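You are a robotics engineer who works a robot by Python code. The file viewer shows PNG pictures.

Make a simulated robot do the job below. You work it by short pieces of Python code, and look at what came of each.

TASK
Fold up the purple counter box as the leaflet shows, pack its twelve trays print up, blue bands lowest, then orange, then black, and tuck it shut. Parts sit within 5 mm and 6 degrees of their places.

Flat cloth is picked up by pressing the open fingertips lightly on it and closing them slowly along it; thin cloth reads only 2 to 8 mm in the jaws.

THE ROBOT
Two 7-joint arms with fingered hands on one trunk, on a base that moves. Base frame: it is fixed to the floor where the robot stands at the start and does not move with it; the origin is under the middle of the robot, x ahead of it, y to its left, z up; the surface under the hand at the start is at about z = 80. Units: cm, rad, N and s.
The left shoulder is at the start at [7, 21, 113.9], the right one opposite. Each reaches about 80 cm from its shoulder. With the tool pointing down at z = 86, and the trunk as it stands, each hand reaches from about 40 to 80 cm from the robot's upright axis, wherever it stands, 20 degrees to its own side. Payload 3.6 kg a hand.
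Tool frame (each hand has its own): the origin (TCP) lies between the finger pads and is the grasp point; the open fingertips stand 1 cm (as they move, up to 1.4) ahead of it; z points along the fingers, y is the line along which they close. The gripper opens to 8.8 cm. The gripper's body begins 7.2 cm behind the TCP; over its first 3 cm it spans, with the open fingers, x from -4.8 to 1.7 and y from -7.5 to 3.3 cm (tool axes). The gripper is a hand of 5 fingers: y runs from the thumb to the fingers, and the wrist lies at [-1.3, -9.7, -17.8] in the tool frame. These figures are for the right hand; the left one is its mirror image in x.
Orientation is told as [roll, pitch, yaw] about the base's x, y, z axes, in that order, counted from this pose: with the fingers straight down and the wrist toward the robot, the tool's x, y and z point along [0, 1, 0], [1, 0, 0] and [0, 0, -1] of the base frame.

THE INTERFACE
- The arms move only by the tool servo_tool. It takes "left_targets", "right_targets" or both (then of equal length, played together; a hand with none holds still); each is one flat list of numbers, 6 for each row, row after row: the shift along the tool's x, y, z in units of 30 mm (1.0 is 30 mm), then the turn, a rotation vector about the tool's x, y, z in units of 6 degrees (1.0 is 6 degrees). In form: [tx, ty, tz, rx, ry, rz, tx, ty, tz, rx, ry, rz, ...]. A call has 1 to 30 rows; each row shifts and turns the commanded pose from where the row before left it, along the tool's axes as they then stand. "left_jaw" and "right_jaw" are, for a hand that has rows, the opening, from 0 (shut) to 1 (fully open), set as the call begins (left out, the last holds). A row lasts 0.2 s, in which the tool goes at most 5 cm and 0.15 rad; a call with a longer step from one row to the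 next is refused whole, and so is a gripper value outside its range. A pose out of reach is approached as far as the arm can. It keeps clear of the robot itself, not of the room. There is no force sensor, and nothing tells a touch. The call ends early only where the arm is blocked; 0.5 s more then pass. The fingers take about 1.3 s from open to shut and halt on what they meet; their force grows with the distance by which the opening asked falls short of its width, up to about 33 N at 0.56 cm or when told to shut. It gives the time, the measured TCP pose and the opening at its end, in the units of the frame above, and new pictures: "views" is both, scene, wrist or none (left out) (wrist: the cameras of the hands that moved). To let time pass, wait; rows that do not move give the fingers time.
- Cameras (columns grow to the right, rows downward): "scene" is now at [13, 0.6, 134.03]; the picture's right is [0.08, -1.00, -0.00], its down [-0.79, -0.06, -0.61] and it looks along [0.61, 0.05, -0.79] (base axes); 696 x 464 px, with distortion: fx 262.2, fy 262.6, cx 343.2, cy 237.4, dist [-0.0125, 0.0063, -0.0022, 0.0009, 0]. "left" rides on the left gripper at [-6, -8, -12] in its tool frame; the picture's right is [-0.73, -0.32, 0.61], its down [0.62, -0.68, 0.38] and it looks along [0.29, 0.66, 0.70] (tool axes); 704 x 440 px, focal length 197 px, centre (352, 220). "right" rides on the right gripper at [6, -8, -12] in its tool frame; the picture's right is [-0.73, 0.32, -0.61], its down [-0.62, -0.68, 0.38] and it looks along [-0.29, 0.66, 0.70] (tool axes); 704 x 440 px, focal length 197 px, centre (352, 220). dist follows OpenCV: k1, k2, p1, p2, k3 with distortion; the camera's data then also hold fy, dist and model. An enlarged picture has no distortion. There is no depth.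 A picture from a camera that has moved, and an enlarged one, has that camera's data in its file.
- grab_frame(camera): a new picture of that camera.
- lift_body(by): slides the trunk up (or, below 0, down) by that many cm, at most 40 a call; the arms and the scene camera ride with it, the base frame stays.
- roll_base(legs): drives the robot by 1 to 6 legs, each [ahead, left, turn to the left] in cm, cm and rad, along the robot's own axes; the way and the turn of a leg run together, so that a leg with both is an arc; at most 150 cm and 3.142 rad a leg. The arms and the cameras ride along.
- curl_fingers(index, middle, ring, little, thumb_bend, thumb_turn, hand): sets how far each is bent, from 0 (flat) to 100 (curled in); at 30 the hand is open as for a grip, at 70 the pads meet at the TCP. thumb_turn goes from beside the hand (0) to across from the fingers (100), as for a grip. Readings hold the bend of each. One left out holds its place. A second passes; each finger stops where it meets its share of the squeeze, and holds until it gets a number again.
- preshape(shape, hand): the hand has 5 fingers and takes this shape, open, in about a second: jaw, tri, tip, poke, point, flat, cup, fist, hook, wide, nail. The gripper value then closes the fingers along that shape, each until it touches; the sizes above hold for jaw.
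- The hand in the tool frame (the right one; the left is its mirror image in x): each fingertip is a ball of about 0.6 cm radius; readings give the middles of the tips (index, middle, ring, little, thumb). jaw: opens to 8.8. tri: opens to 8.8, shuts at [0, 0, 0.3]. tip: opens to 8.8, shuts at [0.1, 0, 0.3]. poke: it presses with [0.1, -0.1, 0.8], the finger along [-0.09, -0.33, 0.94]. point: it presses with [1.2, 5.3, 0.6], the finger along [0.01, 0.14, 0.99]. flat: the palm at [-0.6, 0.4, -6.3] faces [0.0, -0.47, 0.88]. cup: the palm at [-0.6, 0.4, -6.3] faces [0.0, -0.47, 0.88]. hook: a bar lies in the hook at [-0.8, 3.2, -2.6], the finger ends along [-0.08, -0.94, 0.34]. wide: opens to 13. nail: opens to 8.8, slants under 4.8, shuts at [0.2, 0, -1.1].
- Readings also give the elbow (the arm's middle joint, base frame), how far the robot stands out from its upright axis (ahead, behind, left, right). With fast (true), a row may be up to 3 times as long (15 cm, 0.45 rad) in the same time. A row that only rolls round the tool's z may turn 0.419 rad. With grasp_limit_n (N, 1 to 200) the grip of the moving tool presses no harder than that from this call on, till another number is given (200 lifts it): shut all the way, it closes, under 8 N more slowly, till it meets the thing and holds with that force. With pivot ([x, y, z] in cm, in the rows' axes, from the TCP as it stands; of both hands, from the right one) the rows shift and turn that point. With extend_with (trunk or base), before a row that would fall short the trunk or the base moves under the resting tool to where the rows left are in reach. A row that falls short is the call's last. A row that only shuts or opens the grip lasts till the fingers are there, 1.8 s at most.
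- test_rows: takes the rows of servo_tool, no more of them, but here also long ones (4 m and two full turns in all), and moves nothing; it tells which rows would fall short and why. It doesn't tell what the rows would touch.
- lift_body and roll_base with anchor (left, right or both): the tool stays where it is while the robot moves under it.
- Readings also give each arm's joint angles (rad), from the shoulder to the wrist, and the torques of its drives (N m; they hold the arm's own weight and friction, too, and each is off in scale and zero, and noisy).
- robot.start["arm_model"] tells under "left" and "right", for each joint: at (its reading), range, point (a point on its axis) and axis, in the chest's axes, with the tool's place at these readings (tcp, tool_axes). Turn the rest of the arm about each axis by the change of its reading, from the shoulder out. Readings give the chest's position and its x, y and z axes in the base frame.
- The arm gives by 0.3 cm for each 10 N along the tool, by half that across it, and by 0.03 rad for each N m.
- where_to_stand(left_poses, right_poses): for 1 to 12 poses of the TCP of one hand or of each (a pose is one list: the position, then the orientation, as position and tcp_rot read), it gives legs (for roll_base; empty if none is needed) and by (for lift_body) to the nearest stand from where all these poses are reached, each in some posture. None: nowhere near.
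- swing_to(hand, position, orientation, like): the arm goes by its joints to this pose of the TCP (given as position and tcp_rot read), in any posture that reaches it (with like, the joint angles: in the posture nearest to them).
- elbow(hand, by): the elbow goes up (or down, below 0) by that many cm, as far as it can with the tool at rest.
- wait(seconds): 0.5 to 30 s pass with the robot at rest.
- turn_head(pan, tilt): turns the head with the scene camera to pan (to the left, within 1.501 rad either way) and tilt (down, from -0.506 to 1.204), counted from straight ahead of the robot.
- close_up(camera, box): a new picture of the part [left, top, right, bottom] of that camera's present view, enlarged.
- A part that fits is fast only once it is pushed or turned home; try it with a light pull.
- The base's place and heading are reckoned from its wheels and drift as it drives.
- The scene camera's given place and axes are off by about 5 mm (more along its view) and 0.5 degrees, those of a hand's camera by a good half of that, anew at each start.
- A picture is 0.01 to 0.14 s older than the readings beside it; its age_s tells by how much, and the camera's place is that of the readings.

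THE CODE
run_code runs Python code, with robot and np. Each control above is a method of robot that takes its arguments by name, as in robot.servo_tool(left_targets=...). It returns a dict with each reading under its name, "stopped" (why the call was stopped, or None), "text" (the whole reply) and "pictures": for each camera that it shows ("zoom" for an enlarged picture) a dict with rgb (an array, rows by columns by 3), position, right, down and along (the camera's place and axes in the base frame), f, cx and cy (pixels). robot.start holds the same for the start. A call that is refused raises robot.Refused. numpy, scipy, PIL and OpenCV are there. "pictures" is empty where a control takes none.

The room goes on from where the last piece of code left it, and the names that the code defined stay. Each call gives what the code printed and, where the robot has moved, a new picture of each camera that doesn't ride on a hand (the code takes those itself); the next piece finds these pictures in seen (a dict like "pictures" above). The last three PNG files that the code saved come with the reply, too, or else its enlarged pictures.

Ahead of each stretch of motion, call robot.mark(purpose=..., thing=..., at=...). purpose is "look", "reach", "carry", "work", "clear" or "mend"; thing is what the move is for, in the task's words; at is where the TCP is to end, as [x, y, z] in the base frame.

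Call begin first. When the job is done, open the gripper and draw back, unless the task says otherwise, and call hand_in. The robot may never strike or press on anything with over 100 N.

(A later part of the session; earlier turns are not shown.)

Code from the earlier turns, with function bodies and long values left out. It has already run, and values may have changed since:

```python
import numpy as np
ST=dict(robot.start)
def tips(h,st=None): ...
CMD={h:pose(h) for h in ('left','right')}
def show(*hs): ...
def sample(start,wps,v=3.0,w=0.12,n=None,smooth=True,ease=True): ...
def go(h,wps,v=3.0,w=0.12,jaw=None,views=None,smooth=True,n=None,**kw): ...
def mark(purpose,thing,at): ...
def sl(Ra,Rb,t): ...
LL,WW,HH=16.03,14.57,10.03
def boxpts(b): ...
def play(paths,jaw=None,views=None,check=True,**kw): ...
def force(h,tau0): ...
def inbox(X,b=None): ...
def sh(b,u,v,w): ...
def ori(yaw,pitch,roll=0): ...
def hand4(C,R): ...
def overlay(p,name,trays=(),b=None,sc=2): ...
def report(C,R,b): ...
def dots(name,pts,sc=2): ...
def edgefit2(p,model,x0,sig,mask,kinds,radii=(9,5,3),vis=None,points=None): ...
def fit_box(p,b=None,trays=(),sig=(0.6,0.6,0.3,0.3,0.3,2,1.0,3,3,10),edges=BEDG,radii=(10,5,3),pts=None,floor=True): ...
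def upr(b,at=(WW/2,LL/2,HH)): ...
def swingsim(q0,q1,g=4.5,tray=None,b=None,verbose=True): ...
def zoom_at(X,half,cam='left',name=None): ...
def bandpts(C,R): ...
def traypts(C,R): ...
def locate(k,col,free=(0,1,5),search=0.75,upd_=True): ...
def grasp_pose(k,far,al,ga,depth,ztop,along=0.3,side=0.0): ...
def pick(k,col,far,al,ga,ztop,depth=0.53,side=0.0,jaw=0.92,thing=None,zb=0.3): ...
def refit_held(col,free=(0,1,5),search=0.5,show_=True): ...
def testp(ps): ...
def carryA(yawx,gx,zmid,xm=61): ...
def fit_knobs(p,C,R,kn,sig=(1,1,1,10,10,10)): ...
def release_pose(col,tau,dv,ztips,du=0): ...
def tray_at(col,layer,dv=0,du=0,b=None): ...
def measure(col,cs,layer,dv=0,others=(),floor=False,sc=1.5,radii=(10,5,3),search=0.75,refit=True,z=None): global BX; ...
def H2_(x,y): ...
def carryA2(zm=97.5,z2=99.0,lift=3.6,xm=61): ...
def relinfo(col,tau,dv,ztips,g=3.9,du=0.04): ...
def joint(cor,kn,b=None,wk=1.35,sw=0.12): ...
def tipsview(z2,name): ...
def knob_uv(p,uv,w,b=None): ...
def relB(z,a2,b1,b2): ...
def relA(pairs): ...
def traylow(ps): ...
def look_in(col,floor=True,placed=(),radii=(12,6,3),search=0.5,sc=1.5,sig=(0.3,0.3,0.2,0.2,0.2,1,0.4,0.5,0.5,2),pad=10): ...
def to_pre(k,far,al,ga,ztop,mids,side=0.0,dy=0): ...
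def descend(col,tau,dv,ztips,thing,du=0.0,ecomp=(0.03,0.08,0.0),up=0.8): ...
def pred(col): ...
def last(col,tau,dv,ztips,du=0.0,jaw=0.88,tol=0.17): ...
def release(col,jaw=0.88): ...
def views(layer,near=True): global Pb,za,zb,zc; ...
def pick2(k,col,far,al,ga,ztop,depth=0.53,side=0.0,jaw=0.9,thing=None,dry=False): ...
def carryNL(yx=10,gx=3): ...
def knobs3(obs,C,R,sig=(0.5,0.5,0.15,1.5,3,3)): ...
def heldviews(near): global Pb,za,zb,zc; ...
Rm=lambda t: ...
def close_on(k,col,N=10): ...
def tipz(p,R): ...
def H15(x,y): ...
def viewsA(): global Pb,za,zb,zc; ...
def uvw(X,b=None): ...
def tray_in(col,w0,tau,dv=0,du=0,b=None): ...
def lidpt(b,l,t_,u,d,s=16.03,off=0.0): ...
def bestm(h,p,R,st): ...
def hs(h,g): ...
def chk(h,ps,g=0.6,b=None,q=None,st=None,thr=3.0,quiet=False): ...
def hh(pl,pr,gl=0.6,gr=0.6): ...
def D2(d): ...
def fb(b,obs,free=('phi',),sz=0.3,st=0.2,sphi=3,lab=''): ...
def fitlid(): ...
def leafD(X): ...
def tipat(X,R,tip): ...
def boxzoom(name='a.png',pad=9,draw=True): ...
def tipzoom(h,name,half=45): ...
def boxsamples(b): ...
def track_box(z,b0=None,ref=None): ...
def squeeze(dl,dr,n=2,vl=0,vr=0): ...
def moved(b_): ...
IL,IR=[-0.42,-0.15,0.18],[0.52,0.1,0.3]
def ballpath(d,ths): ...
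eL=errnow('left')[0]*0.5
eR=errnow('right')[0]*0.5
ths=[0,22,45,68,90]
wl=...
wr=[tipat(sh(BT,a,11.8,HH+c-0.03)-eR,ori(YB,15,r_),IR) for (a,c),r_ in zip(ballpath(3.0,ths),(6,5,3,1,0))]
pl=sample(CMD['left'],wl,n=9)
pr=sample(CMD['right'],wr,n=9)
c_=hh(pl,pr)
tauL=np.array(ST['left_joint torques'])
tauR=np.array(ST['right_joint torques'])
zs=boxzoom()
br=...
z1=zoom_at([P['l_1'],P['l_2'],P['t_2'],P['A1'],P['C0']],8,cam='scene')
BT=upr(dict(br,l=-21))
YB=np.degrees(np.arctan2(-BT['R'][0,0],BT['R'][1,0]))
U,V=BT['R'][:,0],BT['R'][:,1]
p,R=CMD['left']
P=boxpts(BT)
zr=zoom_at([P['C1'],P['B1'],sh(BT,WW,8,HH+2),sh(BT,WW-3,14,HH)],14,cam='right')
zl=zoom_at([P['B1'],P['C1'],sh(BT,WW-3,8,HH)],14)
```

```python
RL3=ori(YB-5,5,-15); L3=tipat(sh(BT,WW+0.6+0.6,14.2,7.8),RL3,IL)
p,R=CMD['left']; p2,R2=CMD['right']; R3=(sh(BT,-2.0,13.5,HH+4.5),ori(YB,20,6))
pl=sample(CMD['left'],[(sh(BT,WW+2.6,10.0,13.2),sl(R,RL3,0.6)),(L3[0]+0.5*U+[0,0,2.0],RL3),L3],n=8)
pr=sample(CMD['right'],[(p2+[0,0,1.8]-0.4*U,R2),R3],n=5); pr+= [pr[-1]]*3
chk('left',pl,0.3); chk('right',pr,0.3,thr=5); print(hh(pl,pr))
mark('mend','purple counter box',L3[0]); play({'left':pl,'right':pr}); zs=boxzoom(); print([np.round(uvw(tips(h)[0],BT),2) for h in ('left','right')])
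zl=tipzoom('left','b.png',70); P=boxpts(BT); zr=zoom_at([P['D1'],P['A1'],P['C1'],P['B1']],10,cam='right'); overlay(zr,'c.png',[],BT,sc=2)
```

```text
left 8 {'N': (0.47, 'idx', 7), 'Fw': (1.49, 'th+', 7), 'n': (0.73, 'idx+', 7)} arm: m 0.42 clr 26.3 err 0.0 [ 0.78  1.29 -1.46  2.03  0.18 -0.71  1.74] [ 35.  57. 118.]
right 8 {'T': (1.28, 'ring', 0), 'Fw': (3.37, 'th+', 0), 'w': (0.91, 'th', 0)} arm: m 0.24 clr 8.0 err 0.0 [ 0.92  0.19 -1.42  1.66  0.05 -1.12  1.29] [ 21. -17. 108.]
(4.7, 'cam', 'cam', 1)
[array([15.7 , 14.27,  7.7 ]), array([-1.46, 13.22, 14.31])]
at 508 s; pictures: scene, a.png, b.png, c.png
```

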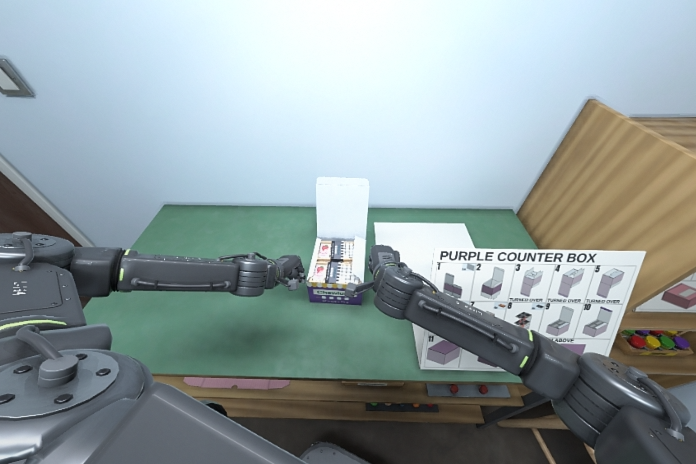

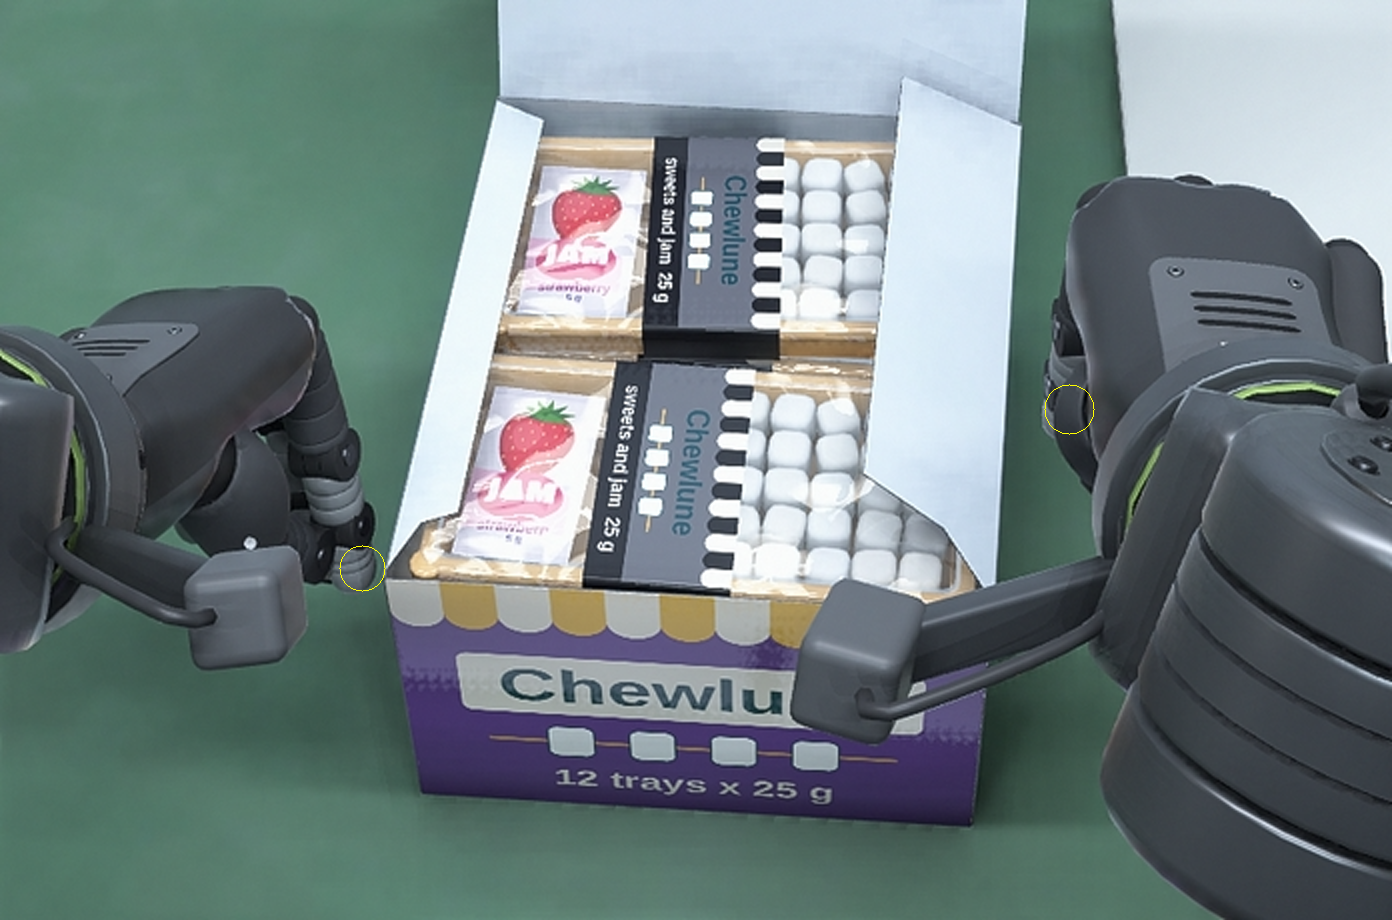

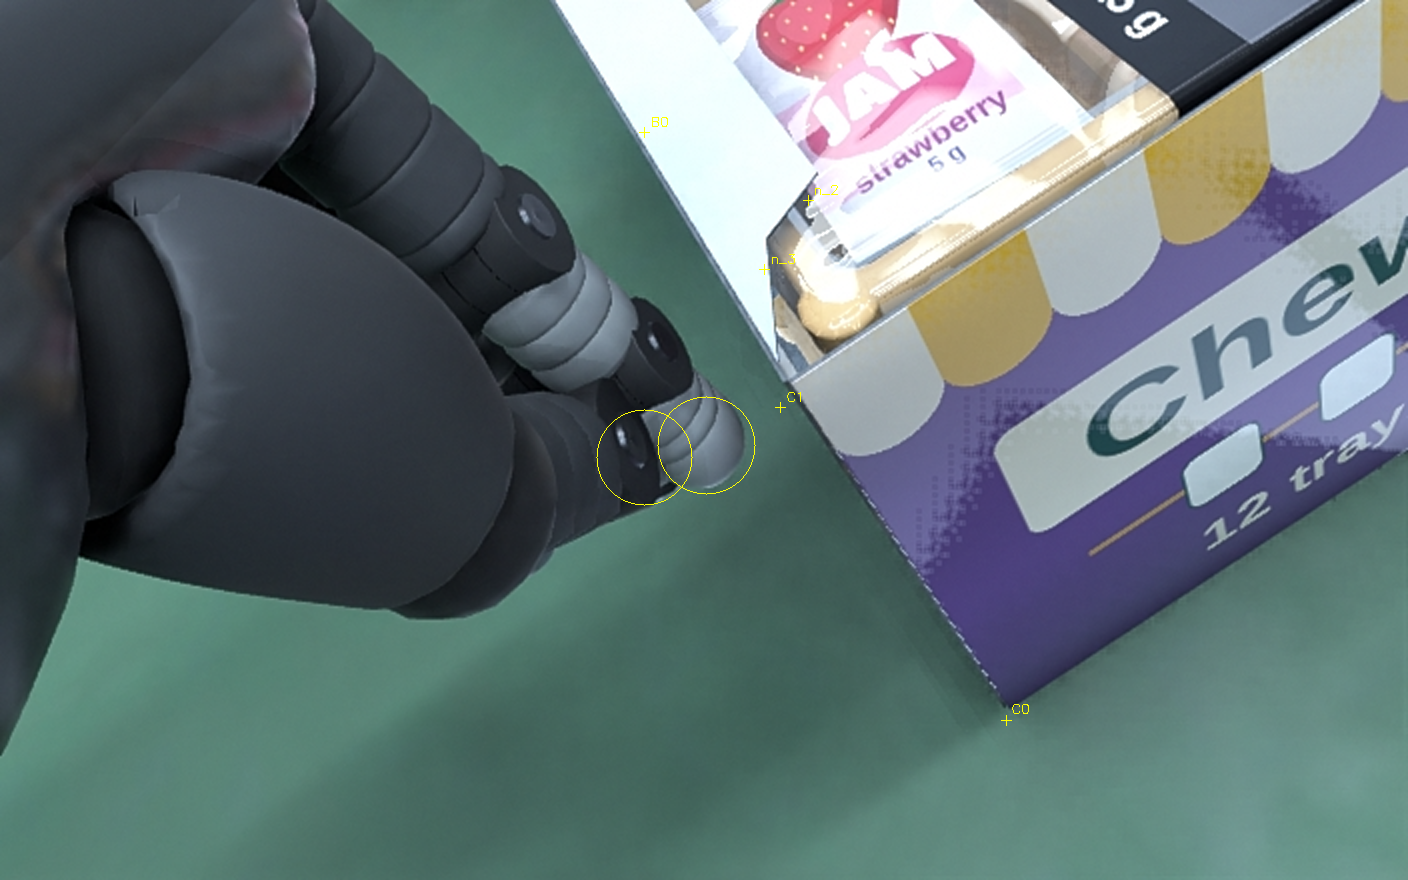

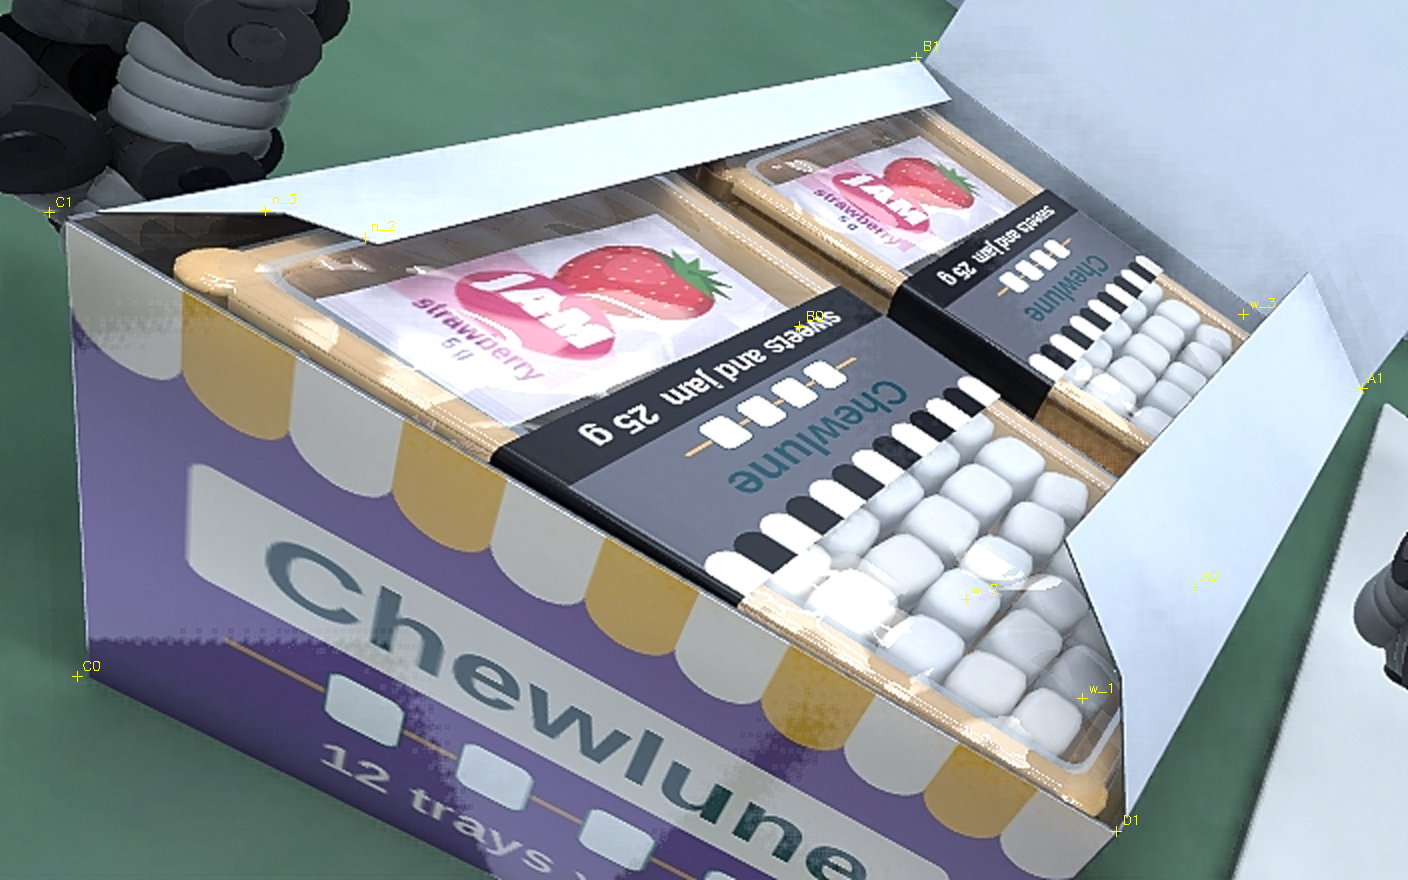

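```python
bs=fb(dict(BT,w=58,n=88),[(zs,D2(dict(A1=(1021,124),B1=(498,98),C1=(387,578),C0=(421,792),D0=(973,826),w_3=(904,78),w_2=(864,474),n_2=(461,513),n_1=(543,120))))],free=('phi','w','n'),lab='scene')
br=fb(dict(BT,w=58,n=88),[(zr,D2(dict(C1=(65,223),D1=(1118,832),n_2=(380,244),n_1=(952,99),C0=(90,676),w_2=(1066,540),w_3=(1310,271),B1=(920,61))))],free=('phi','w','n'),lab='right')
BT=upr(dict(br,l=-21,phi=(br['phi']+bs['phi'])/2)); BT['p'][2]=80.08; YB=np.degrees(np.arctan2(-BT['R'][0,0],BT['R'][1,0])); U,V=BT['R'][:,0],BT['R'][:,1]
IR=np.array(ST['right_fingertips'][0]); print(IR)
RR4=ori(YB,17,-3); d=3.1
wr=[tipat(sh(BT,0.3,9.0,HH+4.0),ori(YB,18,2),IR)]+[tipat(sh(BT,a,5.5,HH+c+dz),RR4,IR) for (a,c),dz in zip(ballpath(d,[58,75,90]),(0.6,0,-0.22))]
pr=sample(CMD['right'],wr,v=1.7); o=chk('right',pr,0.3,b=dict(BT,w=92),thr=5); print(hh([CMD['left']]*len(pr),pr),min(x['c'] for x in o))
```

```text
scene A0 [67.86  8.39 80.09] yaw -4.47 tilt [ 0.14 -0.04] {'phi': '88.09+-0.27', 'w': '55.23+-1.02', 'n': '88.80+-3.34'} [('A1', 0.6), ('B1', 0.1), ('C1', 1.1), ('C0', 1.5), ('D0', 0.4), ('w_3', 0.5), ('w_2', 1.0), ('n_2', 1.8), ('n_1', 0.8)]
right A0 [67.96  8.26 80.01] yaw -4.63 tilt [-0.03 -0.18] {'phi': '87.90+-0.26', 'w': '55.01+-0.61', 'n': '87.20+-1.69'} [('C1', 1.1), ('D1', 0.6), ('n_2', 2.5), ('n_1', 1.2), ('C0', 0.6), ('w_2', 1.8), ('w_3', 1.7), ('B1', 0.4)]
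[0.45 0.17 0.28]
right 8 {'T': (0.31, 'ring', 7), 'Fw': (4.83, 'th', 0), 'Kw': (4.63, 'idx+', 7), 'w': (-0.16, 'th', 7), 'l': (4.63, 'idx+', 7)} arm: m 0.21 clr 6.0 err 0.0 [ 1.02 -0.19 -1.5   1.01  0.12 -0.99  1.24] [ 27.  -7. 111.]
(3.6, 'cam', 'cam', 7) 5.989041503486983
at 508 s; pictures: none, as the robot has not moved
```

```python
mark('mend','dust flaps',wr[-1][0]); play({'right':pr[:-2]}); tauR=np.array(ST['right_joint torques']); play({'right':pr[-2:]},check=False); show('right')
print(np.round([uvw(X,BT) for X in tips('right')[[0,1,2,4]]],2).tolist(),force('right',tauR).round(1))
zs=boxzoom(); P=boxpts(BT); zr=zoom_at([P['D1'],P['A1'],P['B1'],sh(BT,5,16,HH)],10,cam='right'); overlay(zr,'c.png',[],dict(BT,w=90),sc=2)
zl=zoom_at([P['D1'],P['A1'],sh(BT,5,16,HH),sh(BT,5,0,HH)],10); overlay(zl,'b.png',[],dict(BT,w=90),sc=2)
```

```text
right p [62.48 11.43 91.02] z [ 0.29 -0.08 -0.95] y [ 0.95 -0.08  0.3 ] err [ 0.05 -0.15  0.26] 0.3deg gap 0.0 q [ 1.04 -0.19 -1.54  1.02  0.13 -0.99  1.27]
[[2.96, 5.44, 10.7], [1.66, 5.36, 10.76], [0.2, 5.48, 11.0], [2.35, 5.7, 10.93]] [-3.4  0.4 -3.5]
at 515 s; pictures: scene, a.png, c.png, b.png
```

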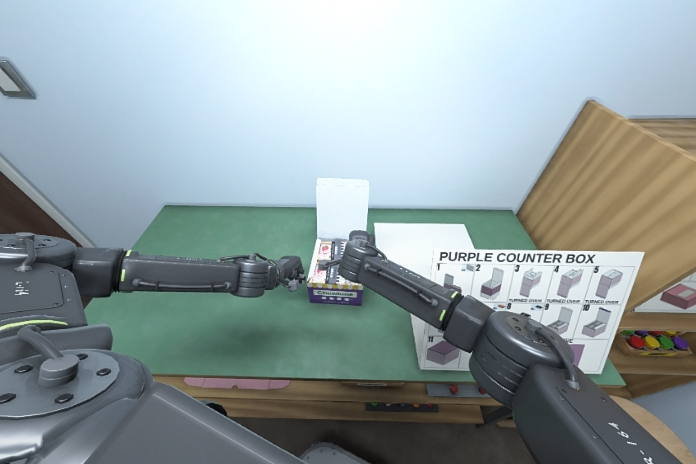

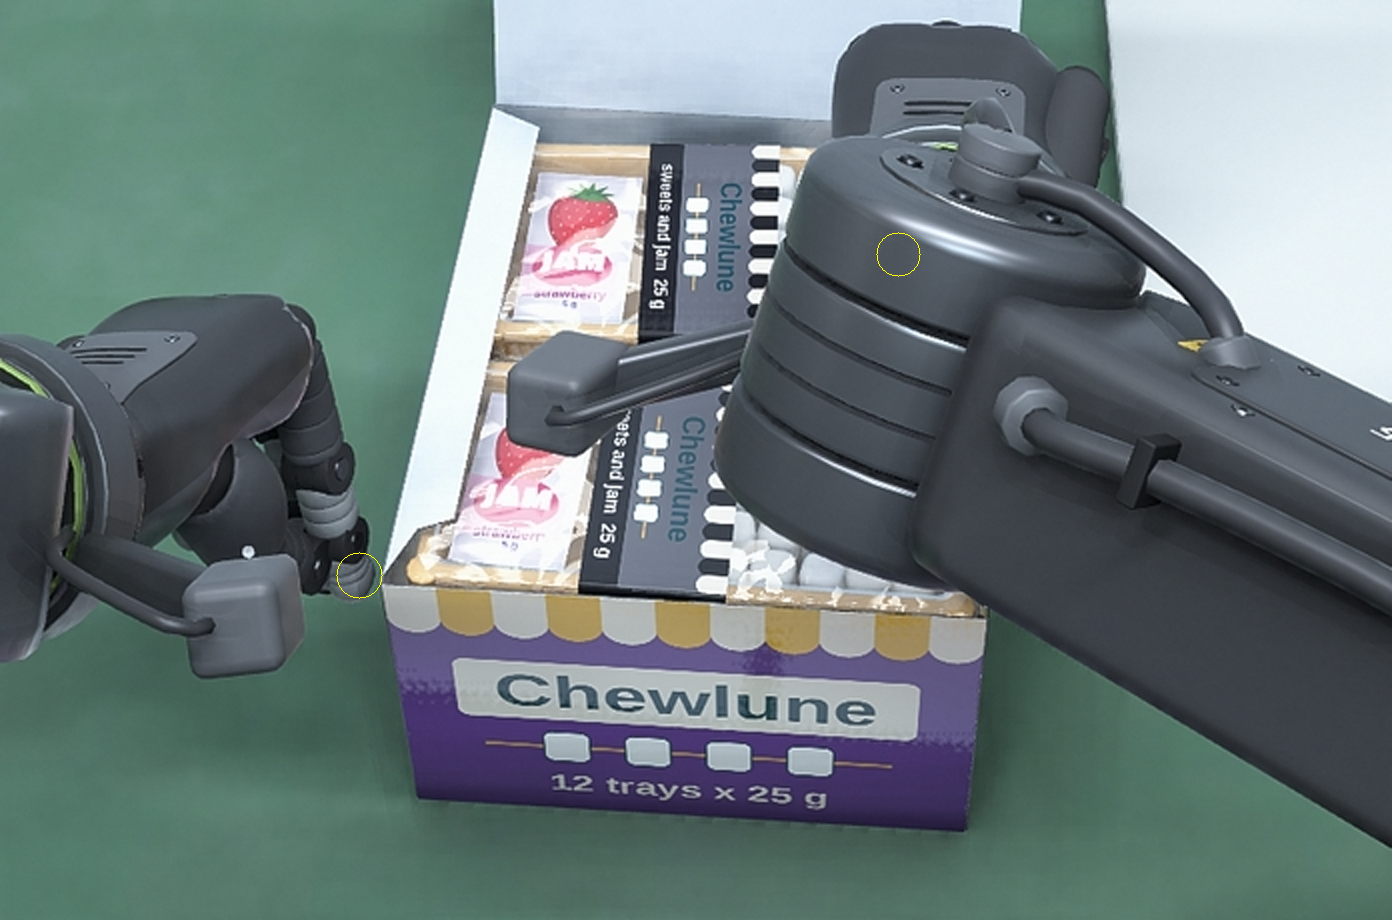

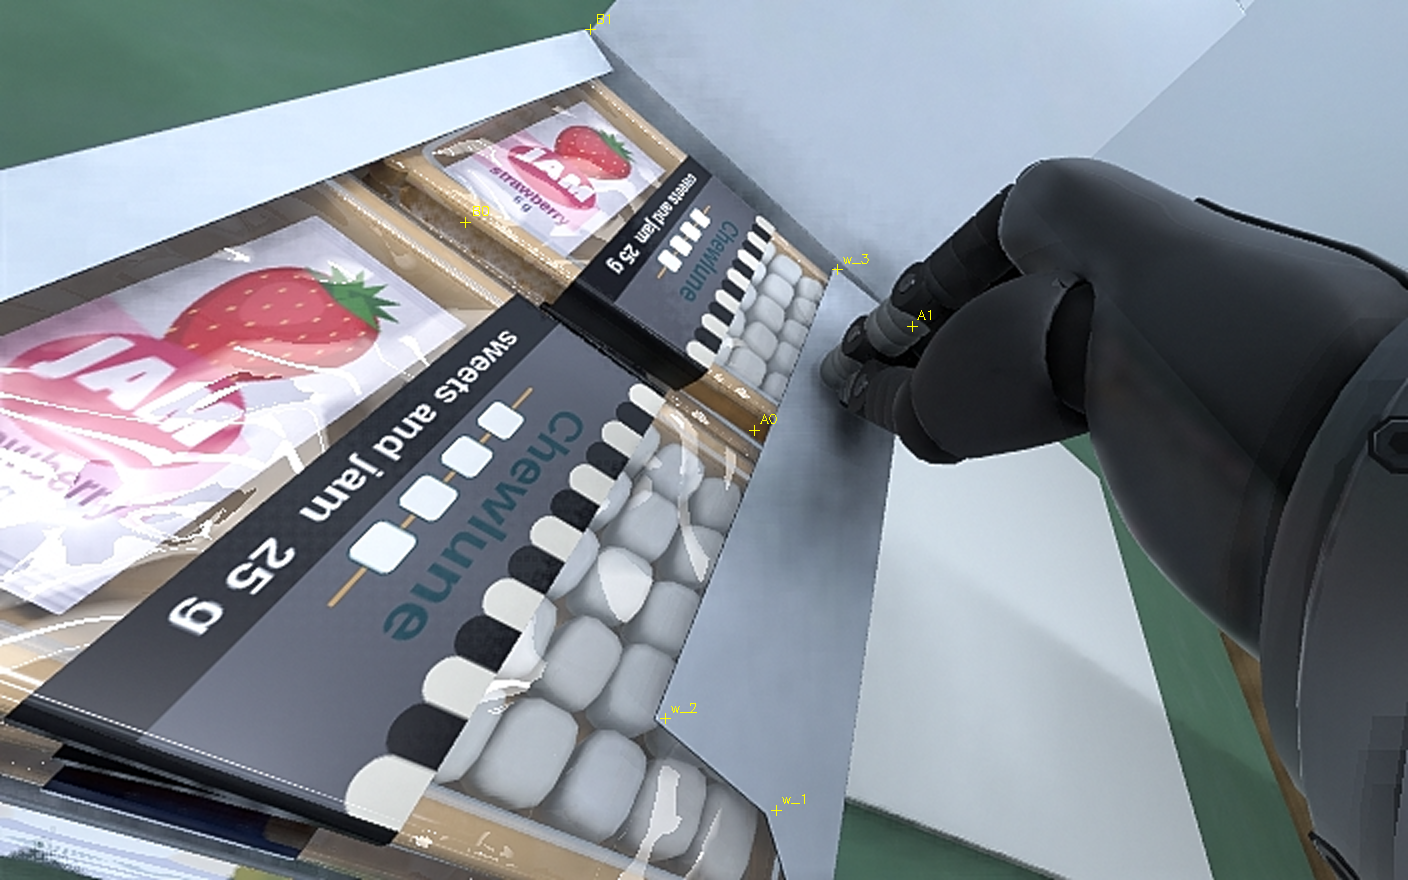

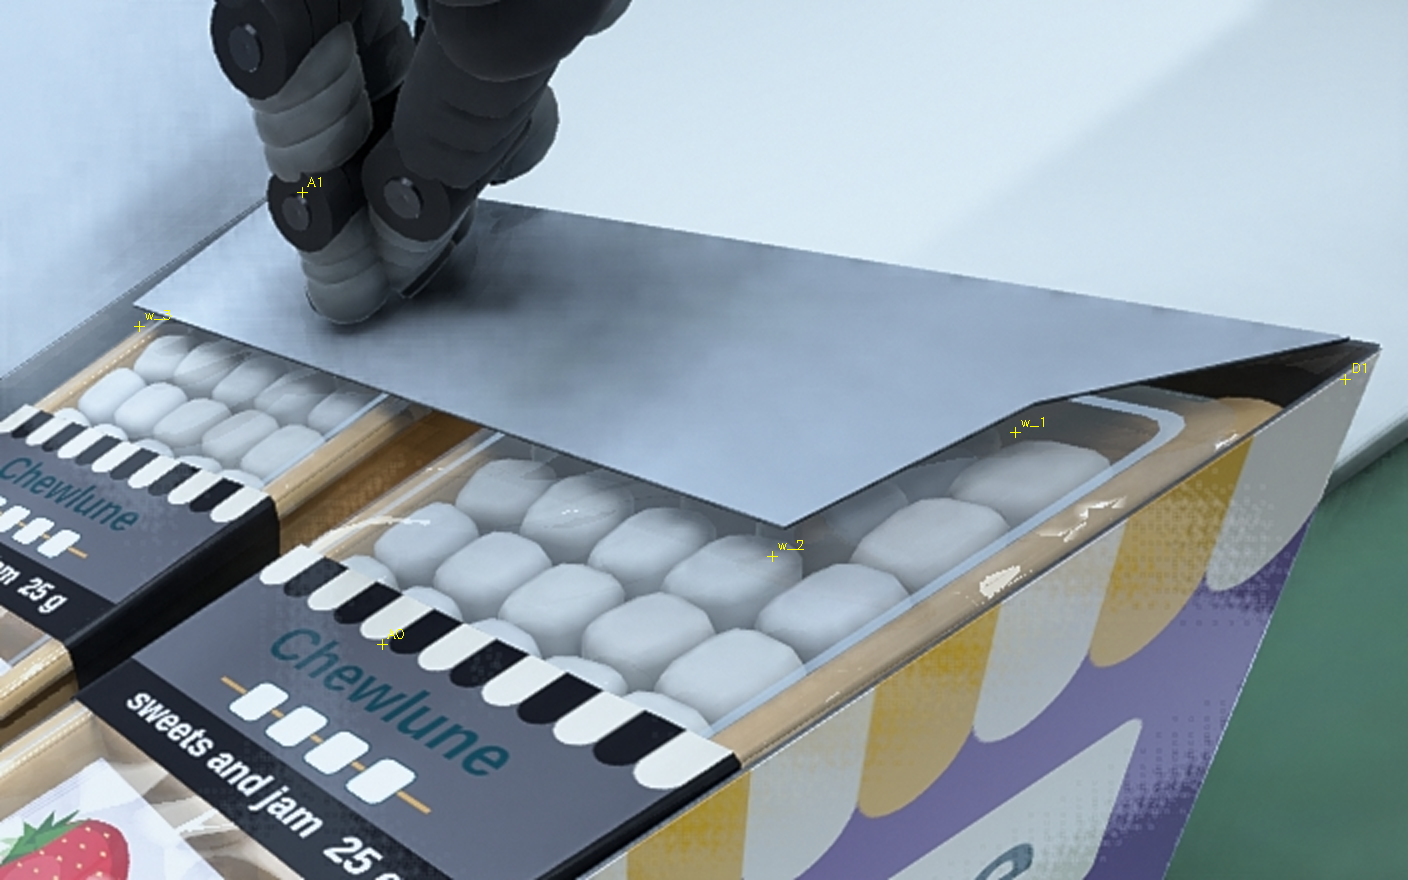

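```python
bl=fb(dict(BT,w=90),[(zl,D2(dict(D1=(1380,346),w_0=(1349,339),w_1=(1036,400),w_2=(787,526),w_3=(134,305))))],free=('w',),sz=0.3,st=0.1,lab='left')
br=fb(dict(BT,w=90),[(zr,D2(dict(B1=(590,30),n_1=(612,70),w_1=(768,812),w_2=(656,717),w_3=(835,268))))],free=('w',),st=0.1,lab='right')
print(inbox(tips('left')[[0]],bl))
```

```text
left A0 [67.76  8.35 80.45] yaw -4.55 tilt [-0.  0.] {'w': '88.94+-0.33'} [('D1', 0.7), ('w_0', 2.2), ('w_1', 0.9), ('w_2', 0.2), ('w_3', 0.1)]
right A0 [67.87  8.3  80.01] yaw -5.03 tilt [-0.02  0.02] {'w': '88.96+-1.15'} [('B1', 0.8), ('n_1', 0.8), ('w_1', 0.7), ('w_2', 0.5), ('w_3', 0.7)]
[[16.2  14.18  7.34]]
at 515 s; pictures: none, as the robot has not moved
```

```python
tauR=np.array(ST['right_joint torques']); p2,R2=CMD['right']; go('right',[(p2+[0,0,-0.25],R2)],n=2); show('right'); print(np.round([uvw(X,BT) for X in tips('right')[[0,1,2,4]]],2).tolist(),force('right',tauR).round(1))
zl=zoom_at([P['D1'],P['A1'],sh(BT,5,16,HH),sh(BT,5,0,HH)],10); overlay(zl,'b.png',[],None,sc=2)
def boxsamples(b):
    g=lambda a,c:np.array([(x,y) for x in a for y in c])
    F_=g(np.arange(0.3,14.2,0.06),np.arange(1.0,9.7,0.12)); D,C=sh(b,0,LL,0),sh(b,WW,LL,0); F=C+(D-C)*F_[:,:1]/WW+F_[:,1:]*b['R'][:,2]
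    K_=g(np.arange(WW-0.5,WW+0.3,0.02),np.arange(0.5,2.6,0.03)); K=np.array([lidpt(b,b['l'],0,0,0,s=0)])+K_[:,:1]*b['R'][:,0]+K_[:,1:]*(lidpt(b,b['l'],0,0,0,s=1)-lidpt(b,b['l'],0,0,0,s=0))
    N_=g(np.arange(-0.4,0.4,0.03),np.arange(1,12,0.06)); N=sh(b,WW,0,HH)+N_[:,:1]*b['R'][:,0]+N_[:,1:]*(sh(b,0,1,0)-sh(b,0,0,0))
    return F,K,N
zs=boxzoom(draw=False); B0=dict(bs,phi=88.0,l=-21); REF=(zs,B0); BT0=dict(BT)
def pushL(d,n=2):
    p,R=CMD['left']; go('left',[(p-d*U,R)],n=n); print(np.round(uvw(tips('left')[0],BT),2))
mark('mend','purple counter box',CMD['left'][0]-1.0*U); pushL(0.8,3); zs=boxzoom(); b_=track_box(zs)
```

```text
right p [62.48 11.43 91.02] z [ 0.29 -0.08 -0.95] y [ 0.95 -0.08  0.3 ] err [ 0.05 -0.15  0.51] 0.5deg gap 0.0 q [ 1.04 -0.19 -1.54  1.01  0.13 -0.99  1.27]
[[2.96, 5.44, 10.7], [1.66, 5.36, 10.76], [0.2, 5.48, 11.01], [2.35, 5.7, 10.93]] [ 0.   1.2 -4.6]
[14.98 14.46  7.69]
d [-0.   -0.01 -0.01  0.03] phi 88.03 rms 0.03 B1 [-0.   -0.01] D1 [-0.01 -0.01]
at 521 s; pictures: scene, b.png, a.png
```

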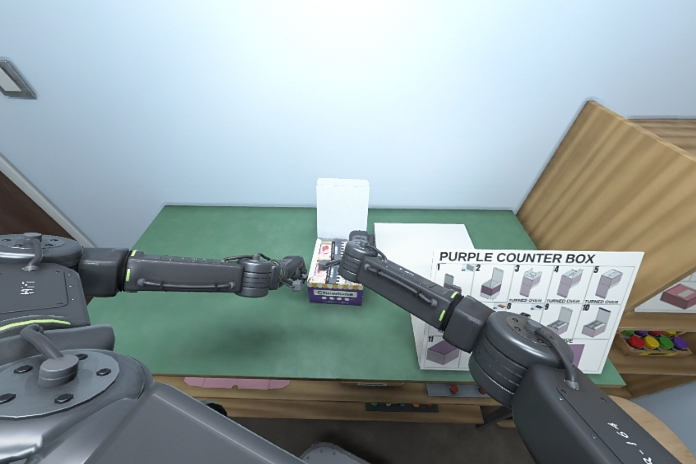

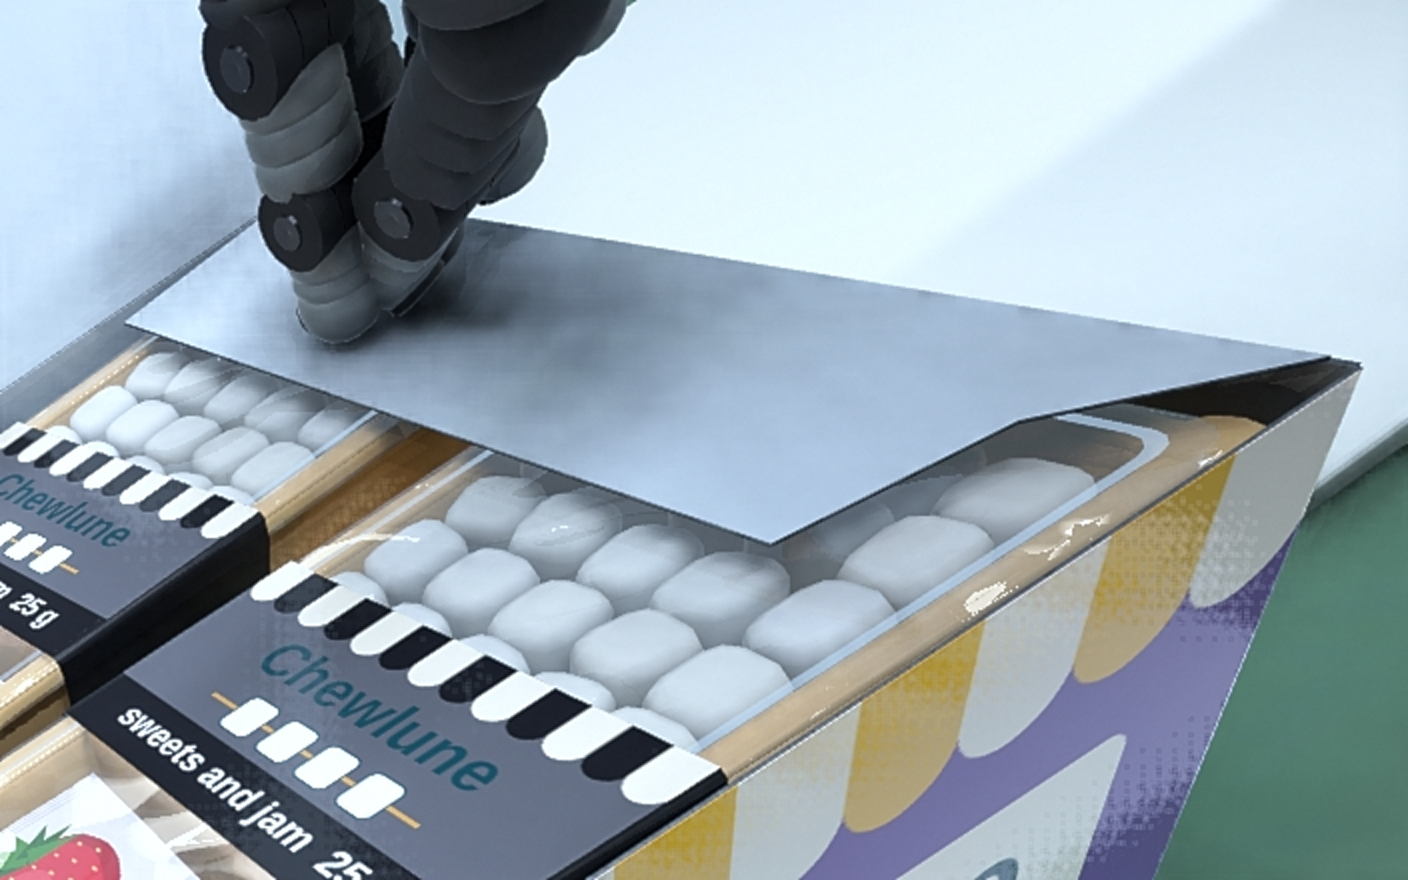

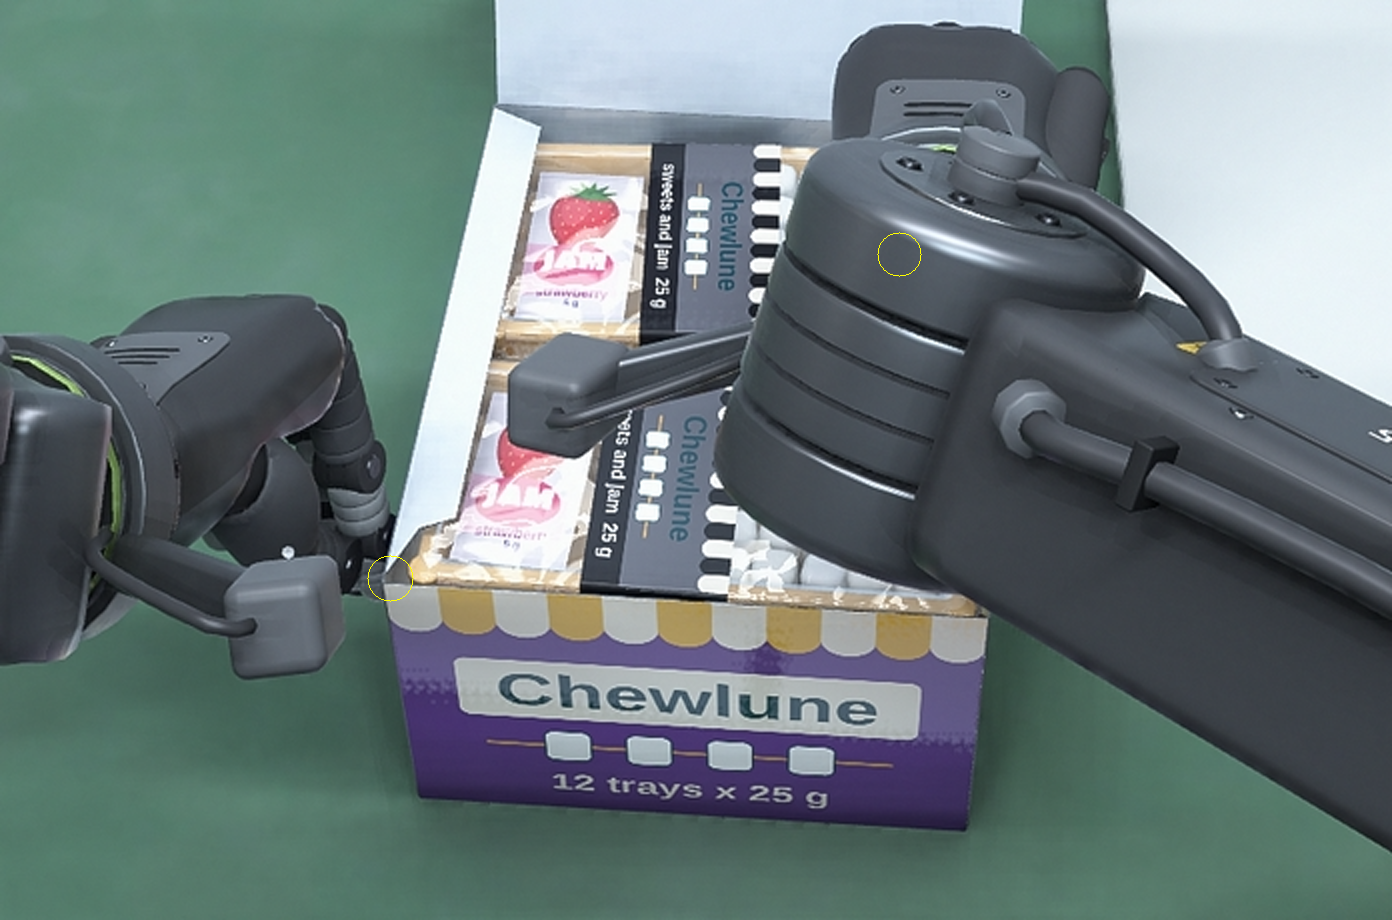

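```python
show('left'); p2,R2=CMD['right']; go('right',[(p2+[0,0,0.42],R2)],n=2); show('right'); zs=boxzoom(draw=False); b_=track_box(zs)
tauL=np.array(ST['left_joint torques'])
if b_['phi']<89.2:
    pushL(0.25); zs=boxzoom(); b_=track_box(zs); print(force('left',tauL).round(1)); show('left')
```

```text
left p [55.01 25.42 87.95] z [ 0.04 -0.27 -0.96] y [ 0.98 -0.17  0.09] err [-0.15  0.08 -0.01] 0.1deg gap 0.0 q [ 0.83  1.29 -1.51  2.05  0.18 -0.72  1.76]
right p [62.41 11.65 90.95] z [ 0.29 -0.08 -0.95] y [ 0.95 -0.08  0.3 ] err [-0.02  0.07  0.02] 0.4deg gap 0.0 q [ 1.06 -0.19 -1.57  1.02  0.15 -1.    1.29]
d [-0.   -0.01  0.03  0.08] phi 88.08 rms 0.06 B1 [-0.01  0.  ] D1 [-0.   -0.03]
[14.84 14.37  7.69]
d [-0.02 -0.17  0.04  1.36] phi 89.36 rms 0.08 B1 [-0.01  0.02] D1 [-0.04 -0.37]
[ 2.2 -1.  -1.7]
left p [55.09 25.27 87.95] z [ 0.04 -0.27 -0.96] y [ 0.98 -0.17  0.08] err [-0.05  0.18 -0.01] 0.3deg gap 0.0 q [ 0.83  1.28 -1.51  2.05  0.18 -0.73  1.75]
at 528 s; pictures: scene, a.png
```

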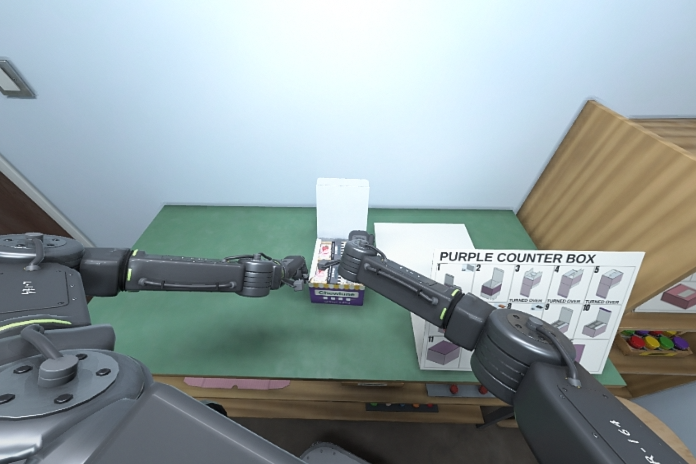

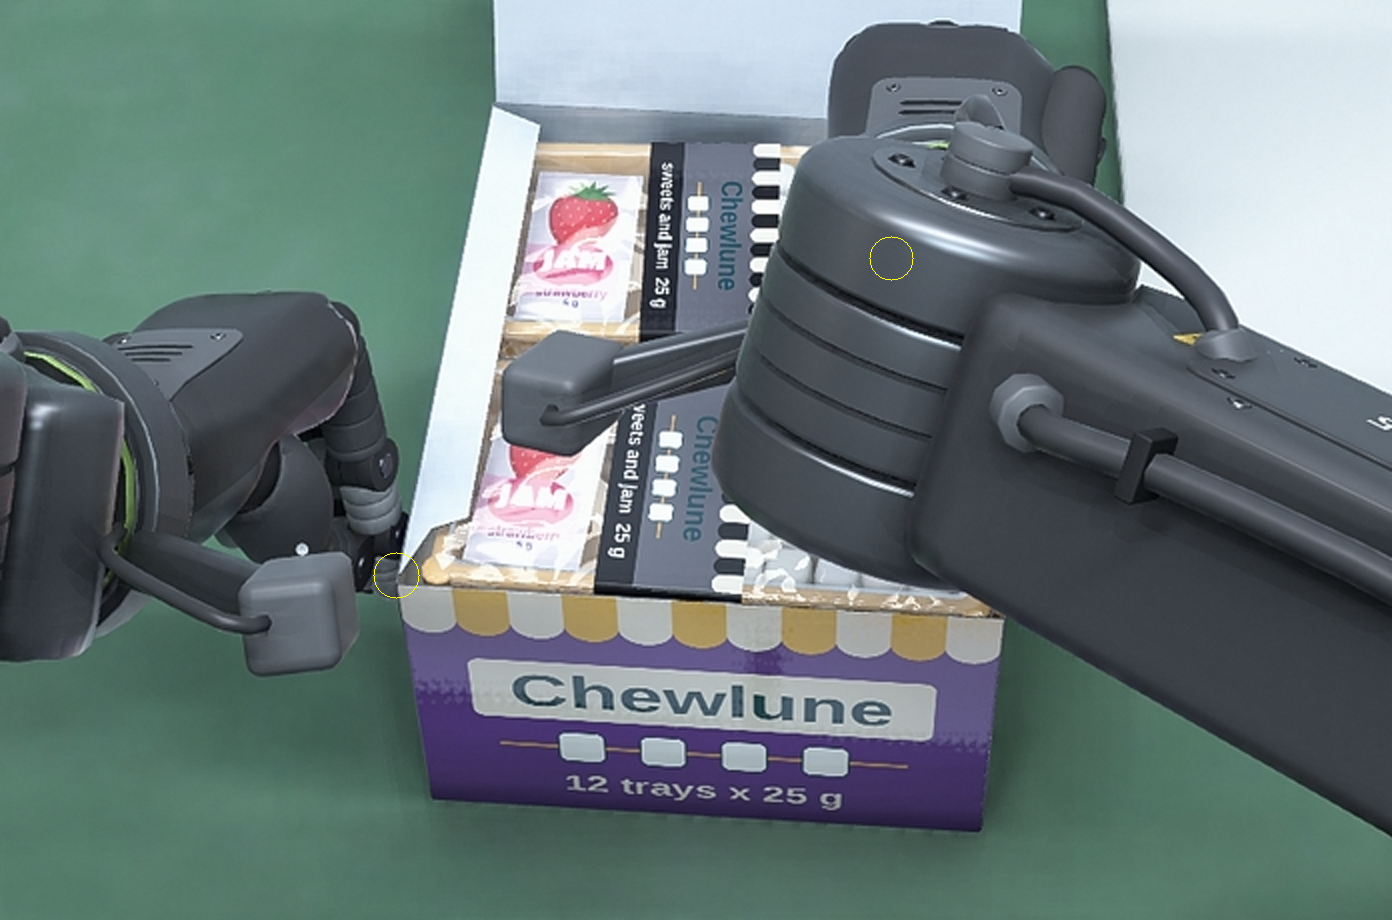

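```python
pushL(0.14,1); zs=boxzoom(); b_=track_box(zs); show('left')
```

```text
[14.71 14.33  7.78]
d [-0.01 -0.25  0.05  1.86] phi 89.86 rms 0.08 B1 [0.   0.02] D1 [-0.04 -0.51]
left p [55.12 25.14 88.04] z [ 0.04 -0.27 -0.96] y [ 0.98 -0.17  0.08] err [-0.01  0.19  0.08] 0.2deg gap 0.0 q [ 0.83  1.28 -1.5   2.05  0.18 -0.73  1.75]
at 531 s; pictures: scene, a.png
```

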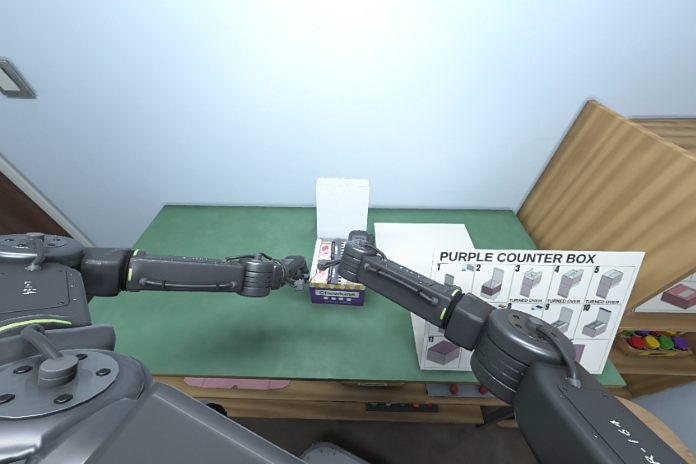

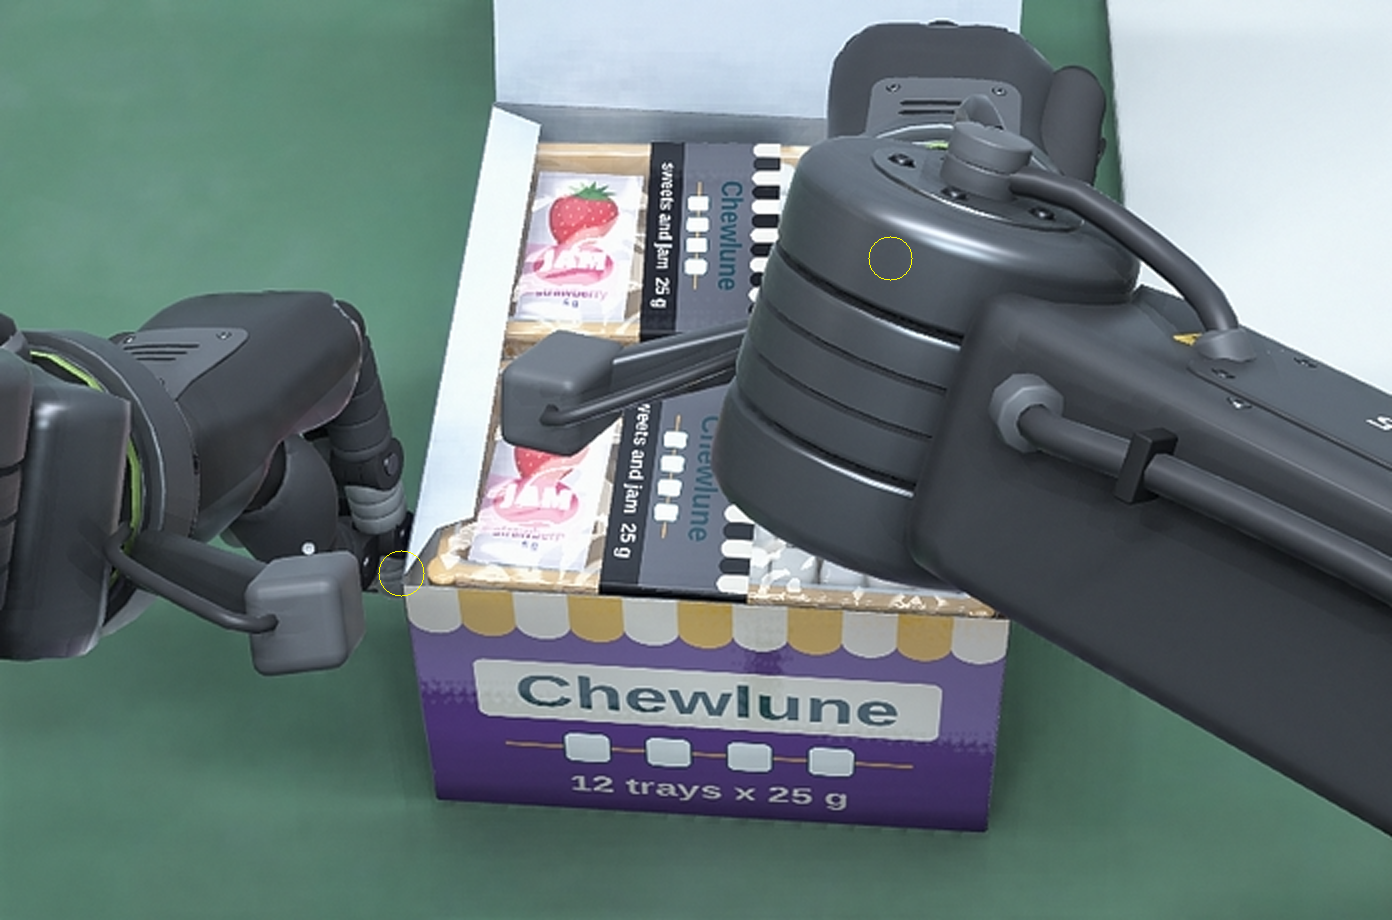

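```python
c=sh(BT0,WW/2,LL/2,0)+sh(b_,WW/2,LL/2,0)-sh(B0,WW/2,LL/2,0); BT=dict(BT0,R=b_['R']@B0['R'].T@BT0['R'],phi=b_['phi'],p=np.zeros(3)); BT['p']=c-sh(BT,WW/2,LL/2,0); print(BT['p'],BT['phi'])
p,R=CMD['left']; p2,R2=CMD['right']
L4=(sh(BT,WW+4.5,10.5,HH+5.0),ori(YB-5,5,-28)); R4=(sh(BT,1.5,8.5,HH+8.0),ori(YB+4,20,2))
pl=sample(CMD['left'],[(p+1.2*U+[0,0,0.6],R),L4],n=6); pr=sample(CMD['right'],[(p2+[0,0,2.5]-0.6*U,R2),R4],n=6)
chk('left',pl,0.3); chk('right',pr,0.3,b=dict(BT,w=55),thr=5); print(hh(pl,pr))
mark('clear','dust flaps',R4[0]); play({'left':pl,'right':pr}); zs=boxzoom()
P=boxpts(BT); zr=zoom_at([P['D1'],P['A1'],P['C1'],P['B1']],10,cam='right'); overlay(zr,'c.png',[],None,sc=2)
zl=zoom_at([P['D1'],P['A1'],P['C1'],P['B1']],10); overlay(zl,'b.png',[],None,sc=2)
```

```text
[67.95  8.29 80.08] 89.85927165893843
left 6 {'N': (0.75, 'idx', 0), 'Fw': (1.74, 'th+', 0), 'n': (0.89, 'idx+', 0)} arm: m 0.46 clr 26.6 err 0.0 [ 0.97  1.46 -1.49  1.98  0.6  -0.37  1.52] [ 33.  59. 123.]
right 6 {'T': (1.29, 'ring', 0), 'Kw': (4.97, 'mid', 0), 'w': (-0.56, 'th+', 0), 'l': (4.97, 'mid', 0)} arm: m 0.22 clr 6.4 err 0.0 [ 1.13  0.03 -1.5   1.44  0.22 -1.07  1.26] [ 26. -14. 113.]
(3.6, 'cam', 'cam', 0)
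at 538 s; pictures: scene, a.png, c.png, b.png
```

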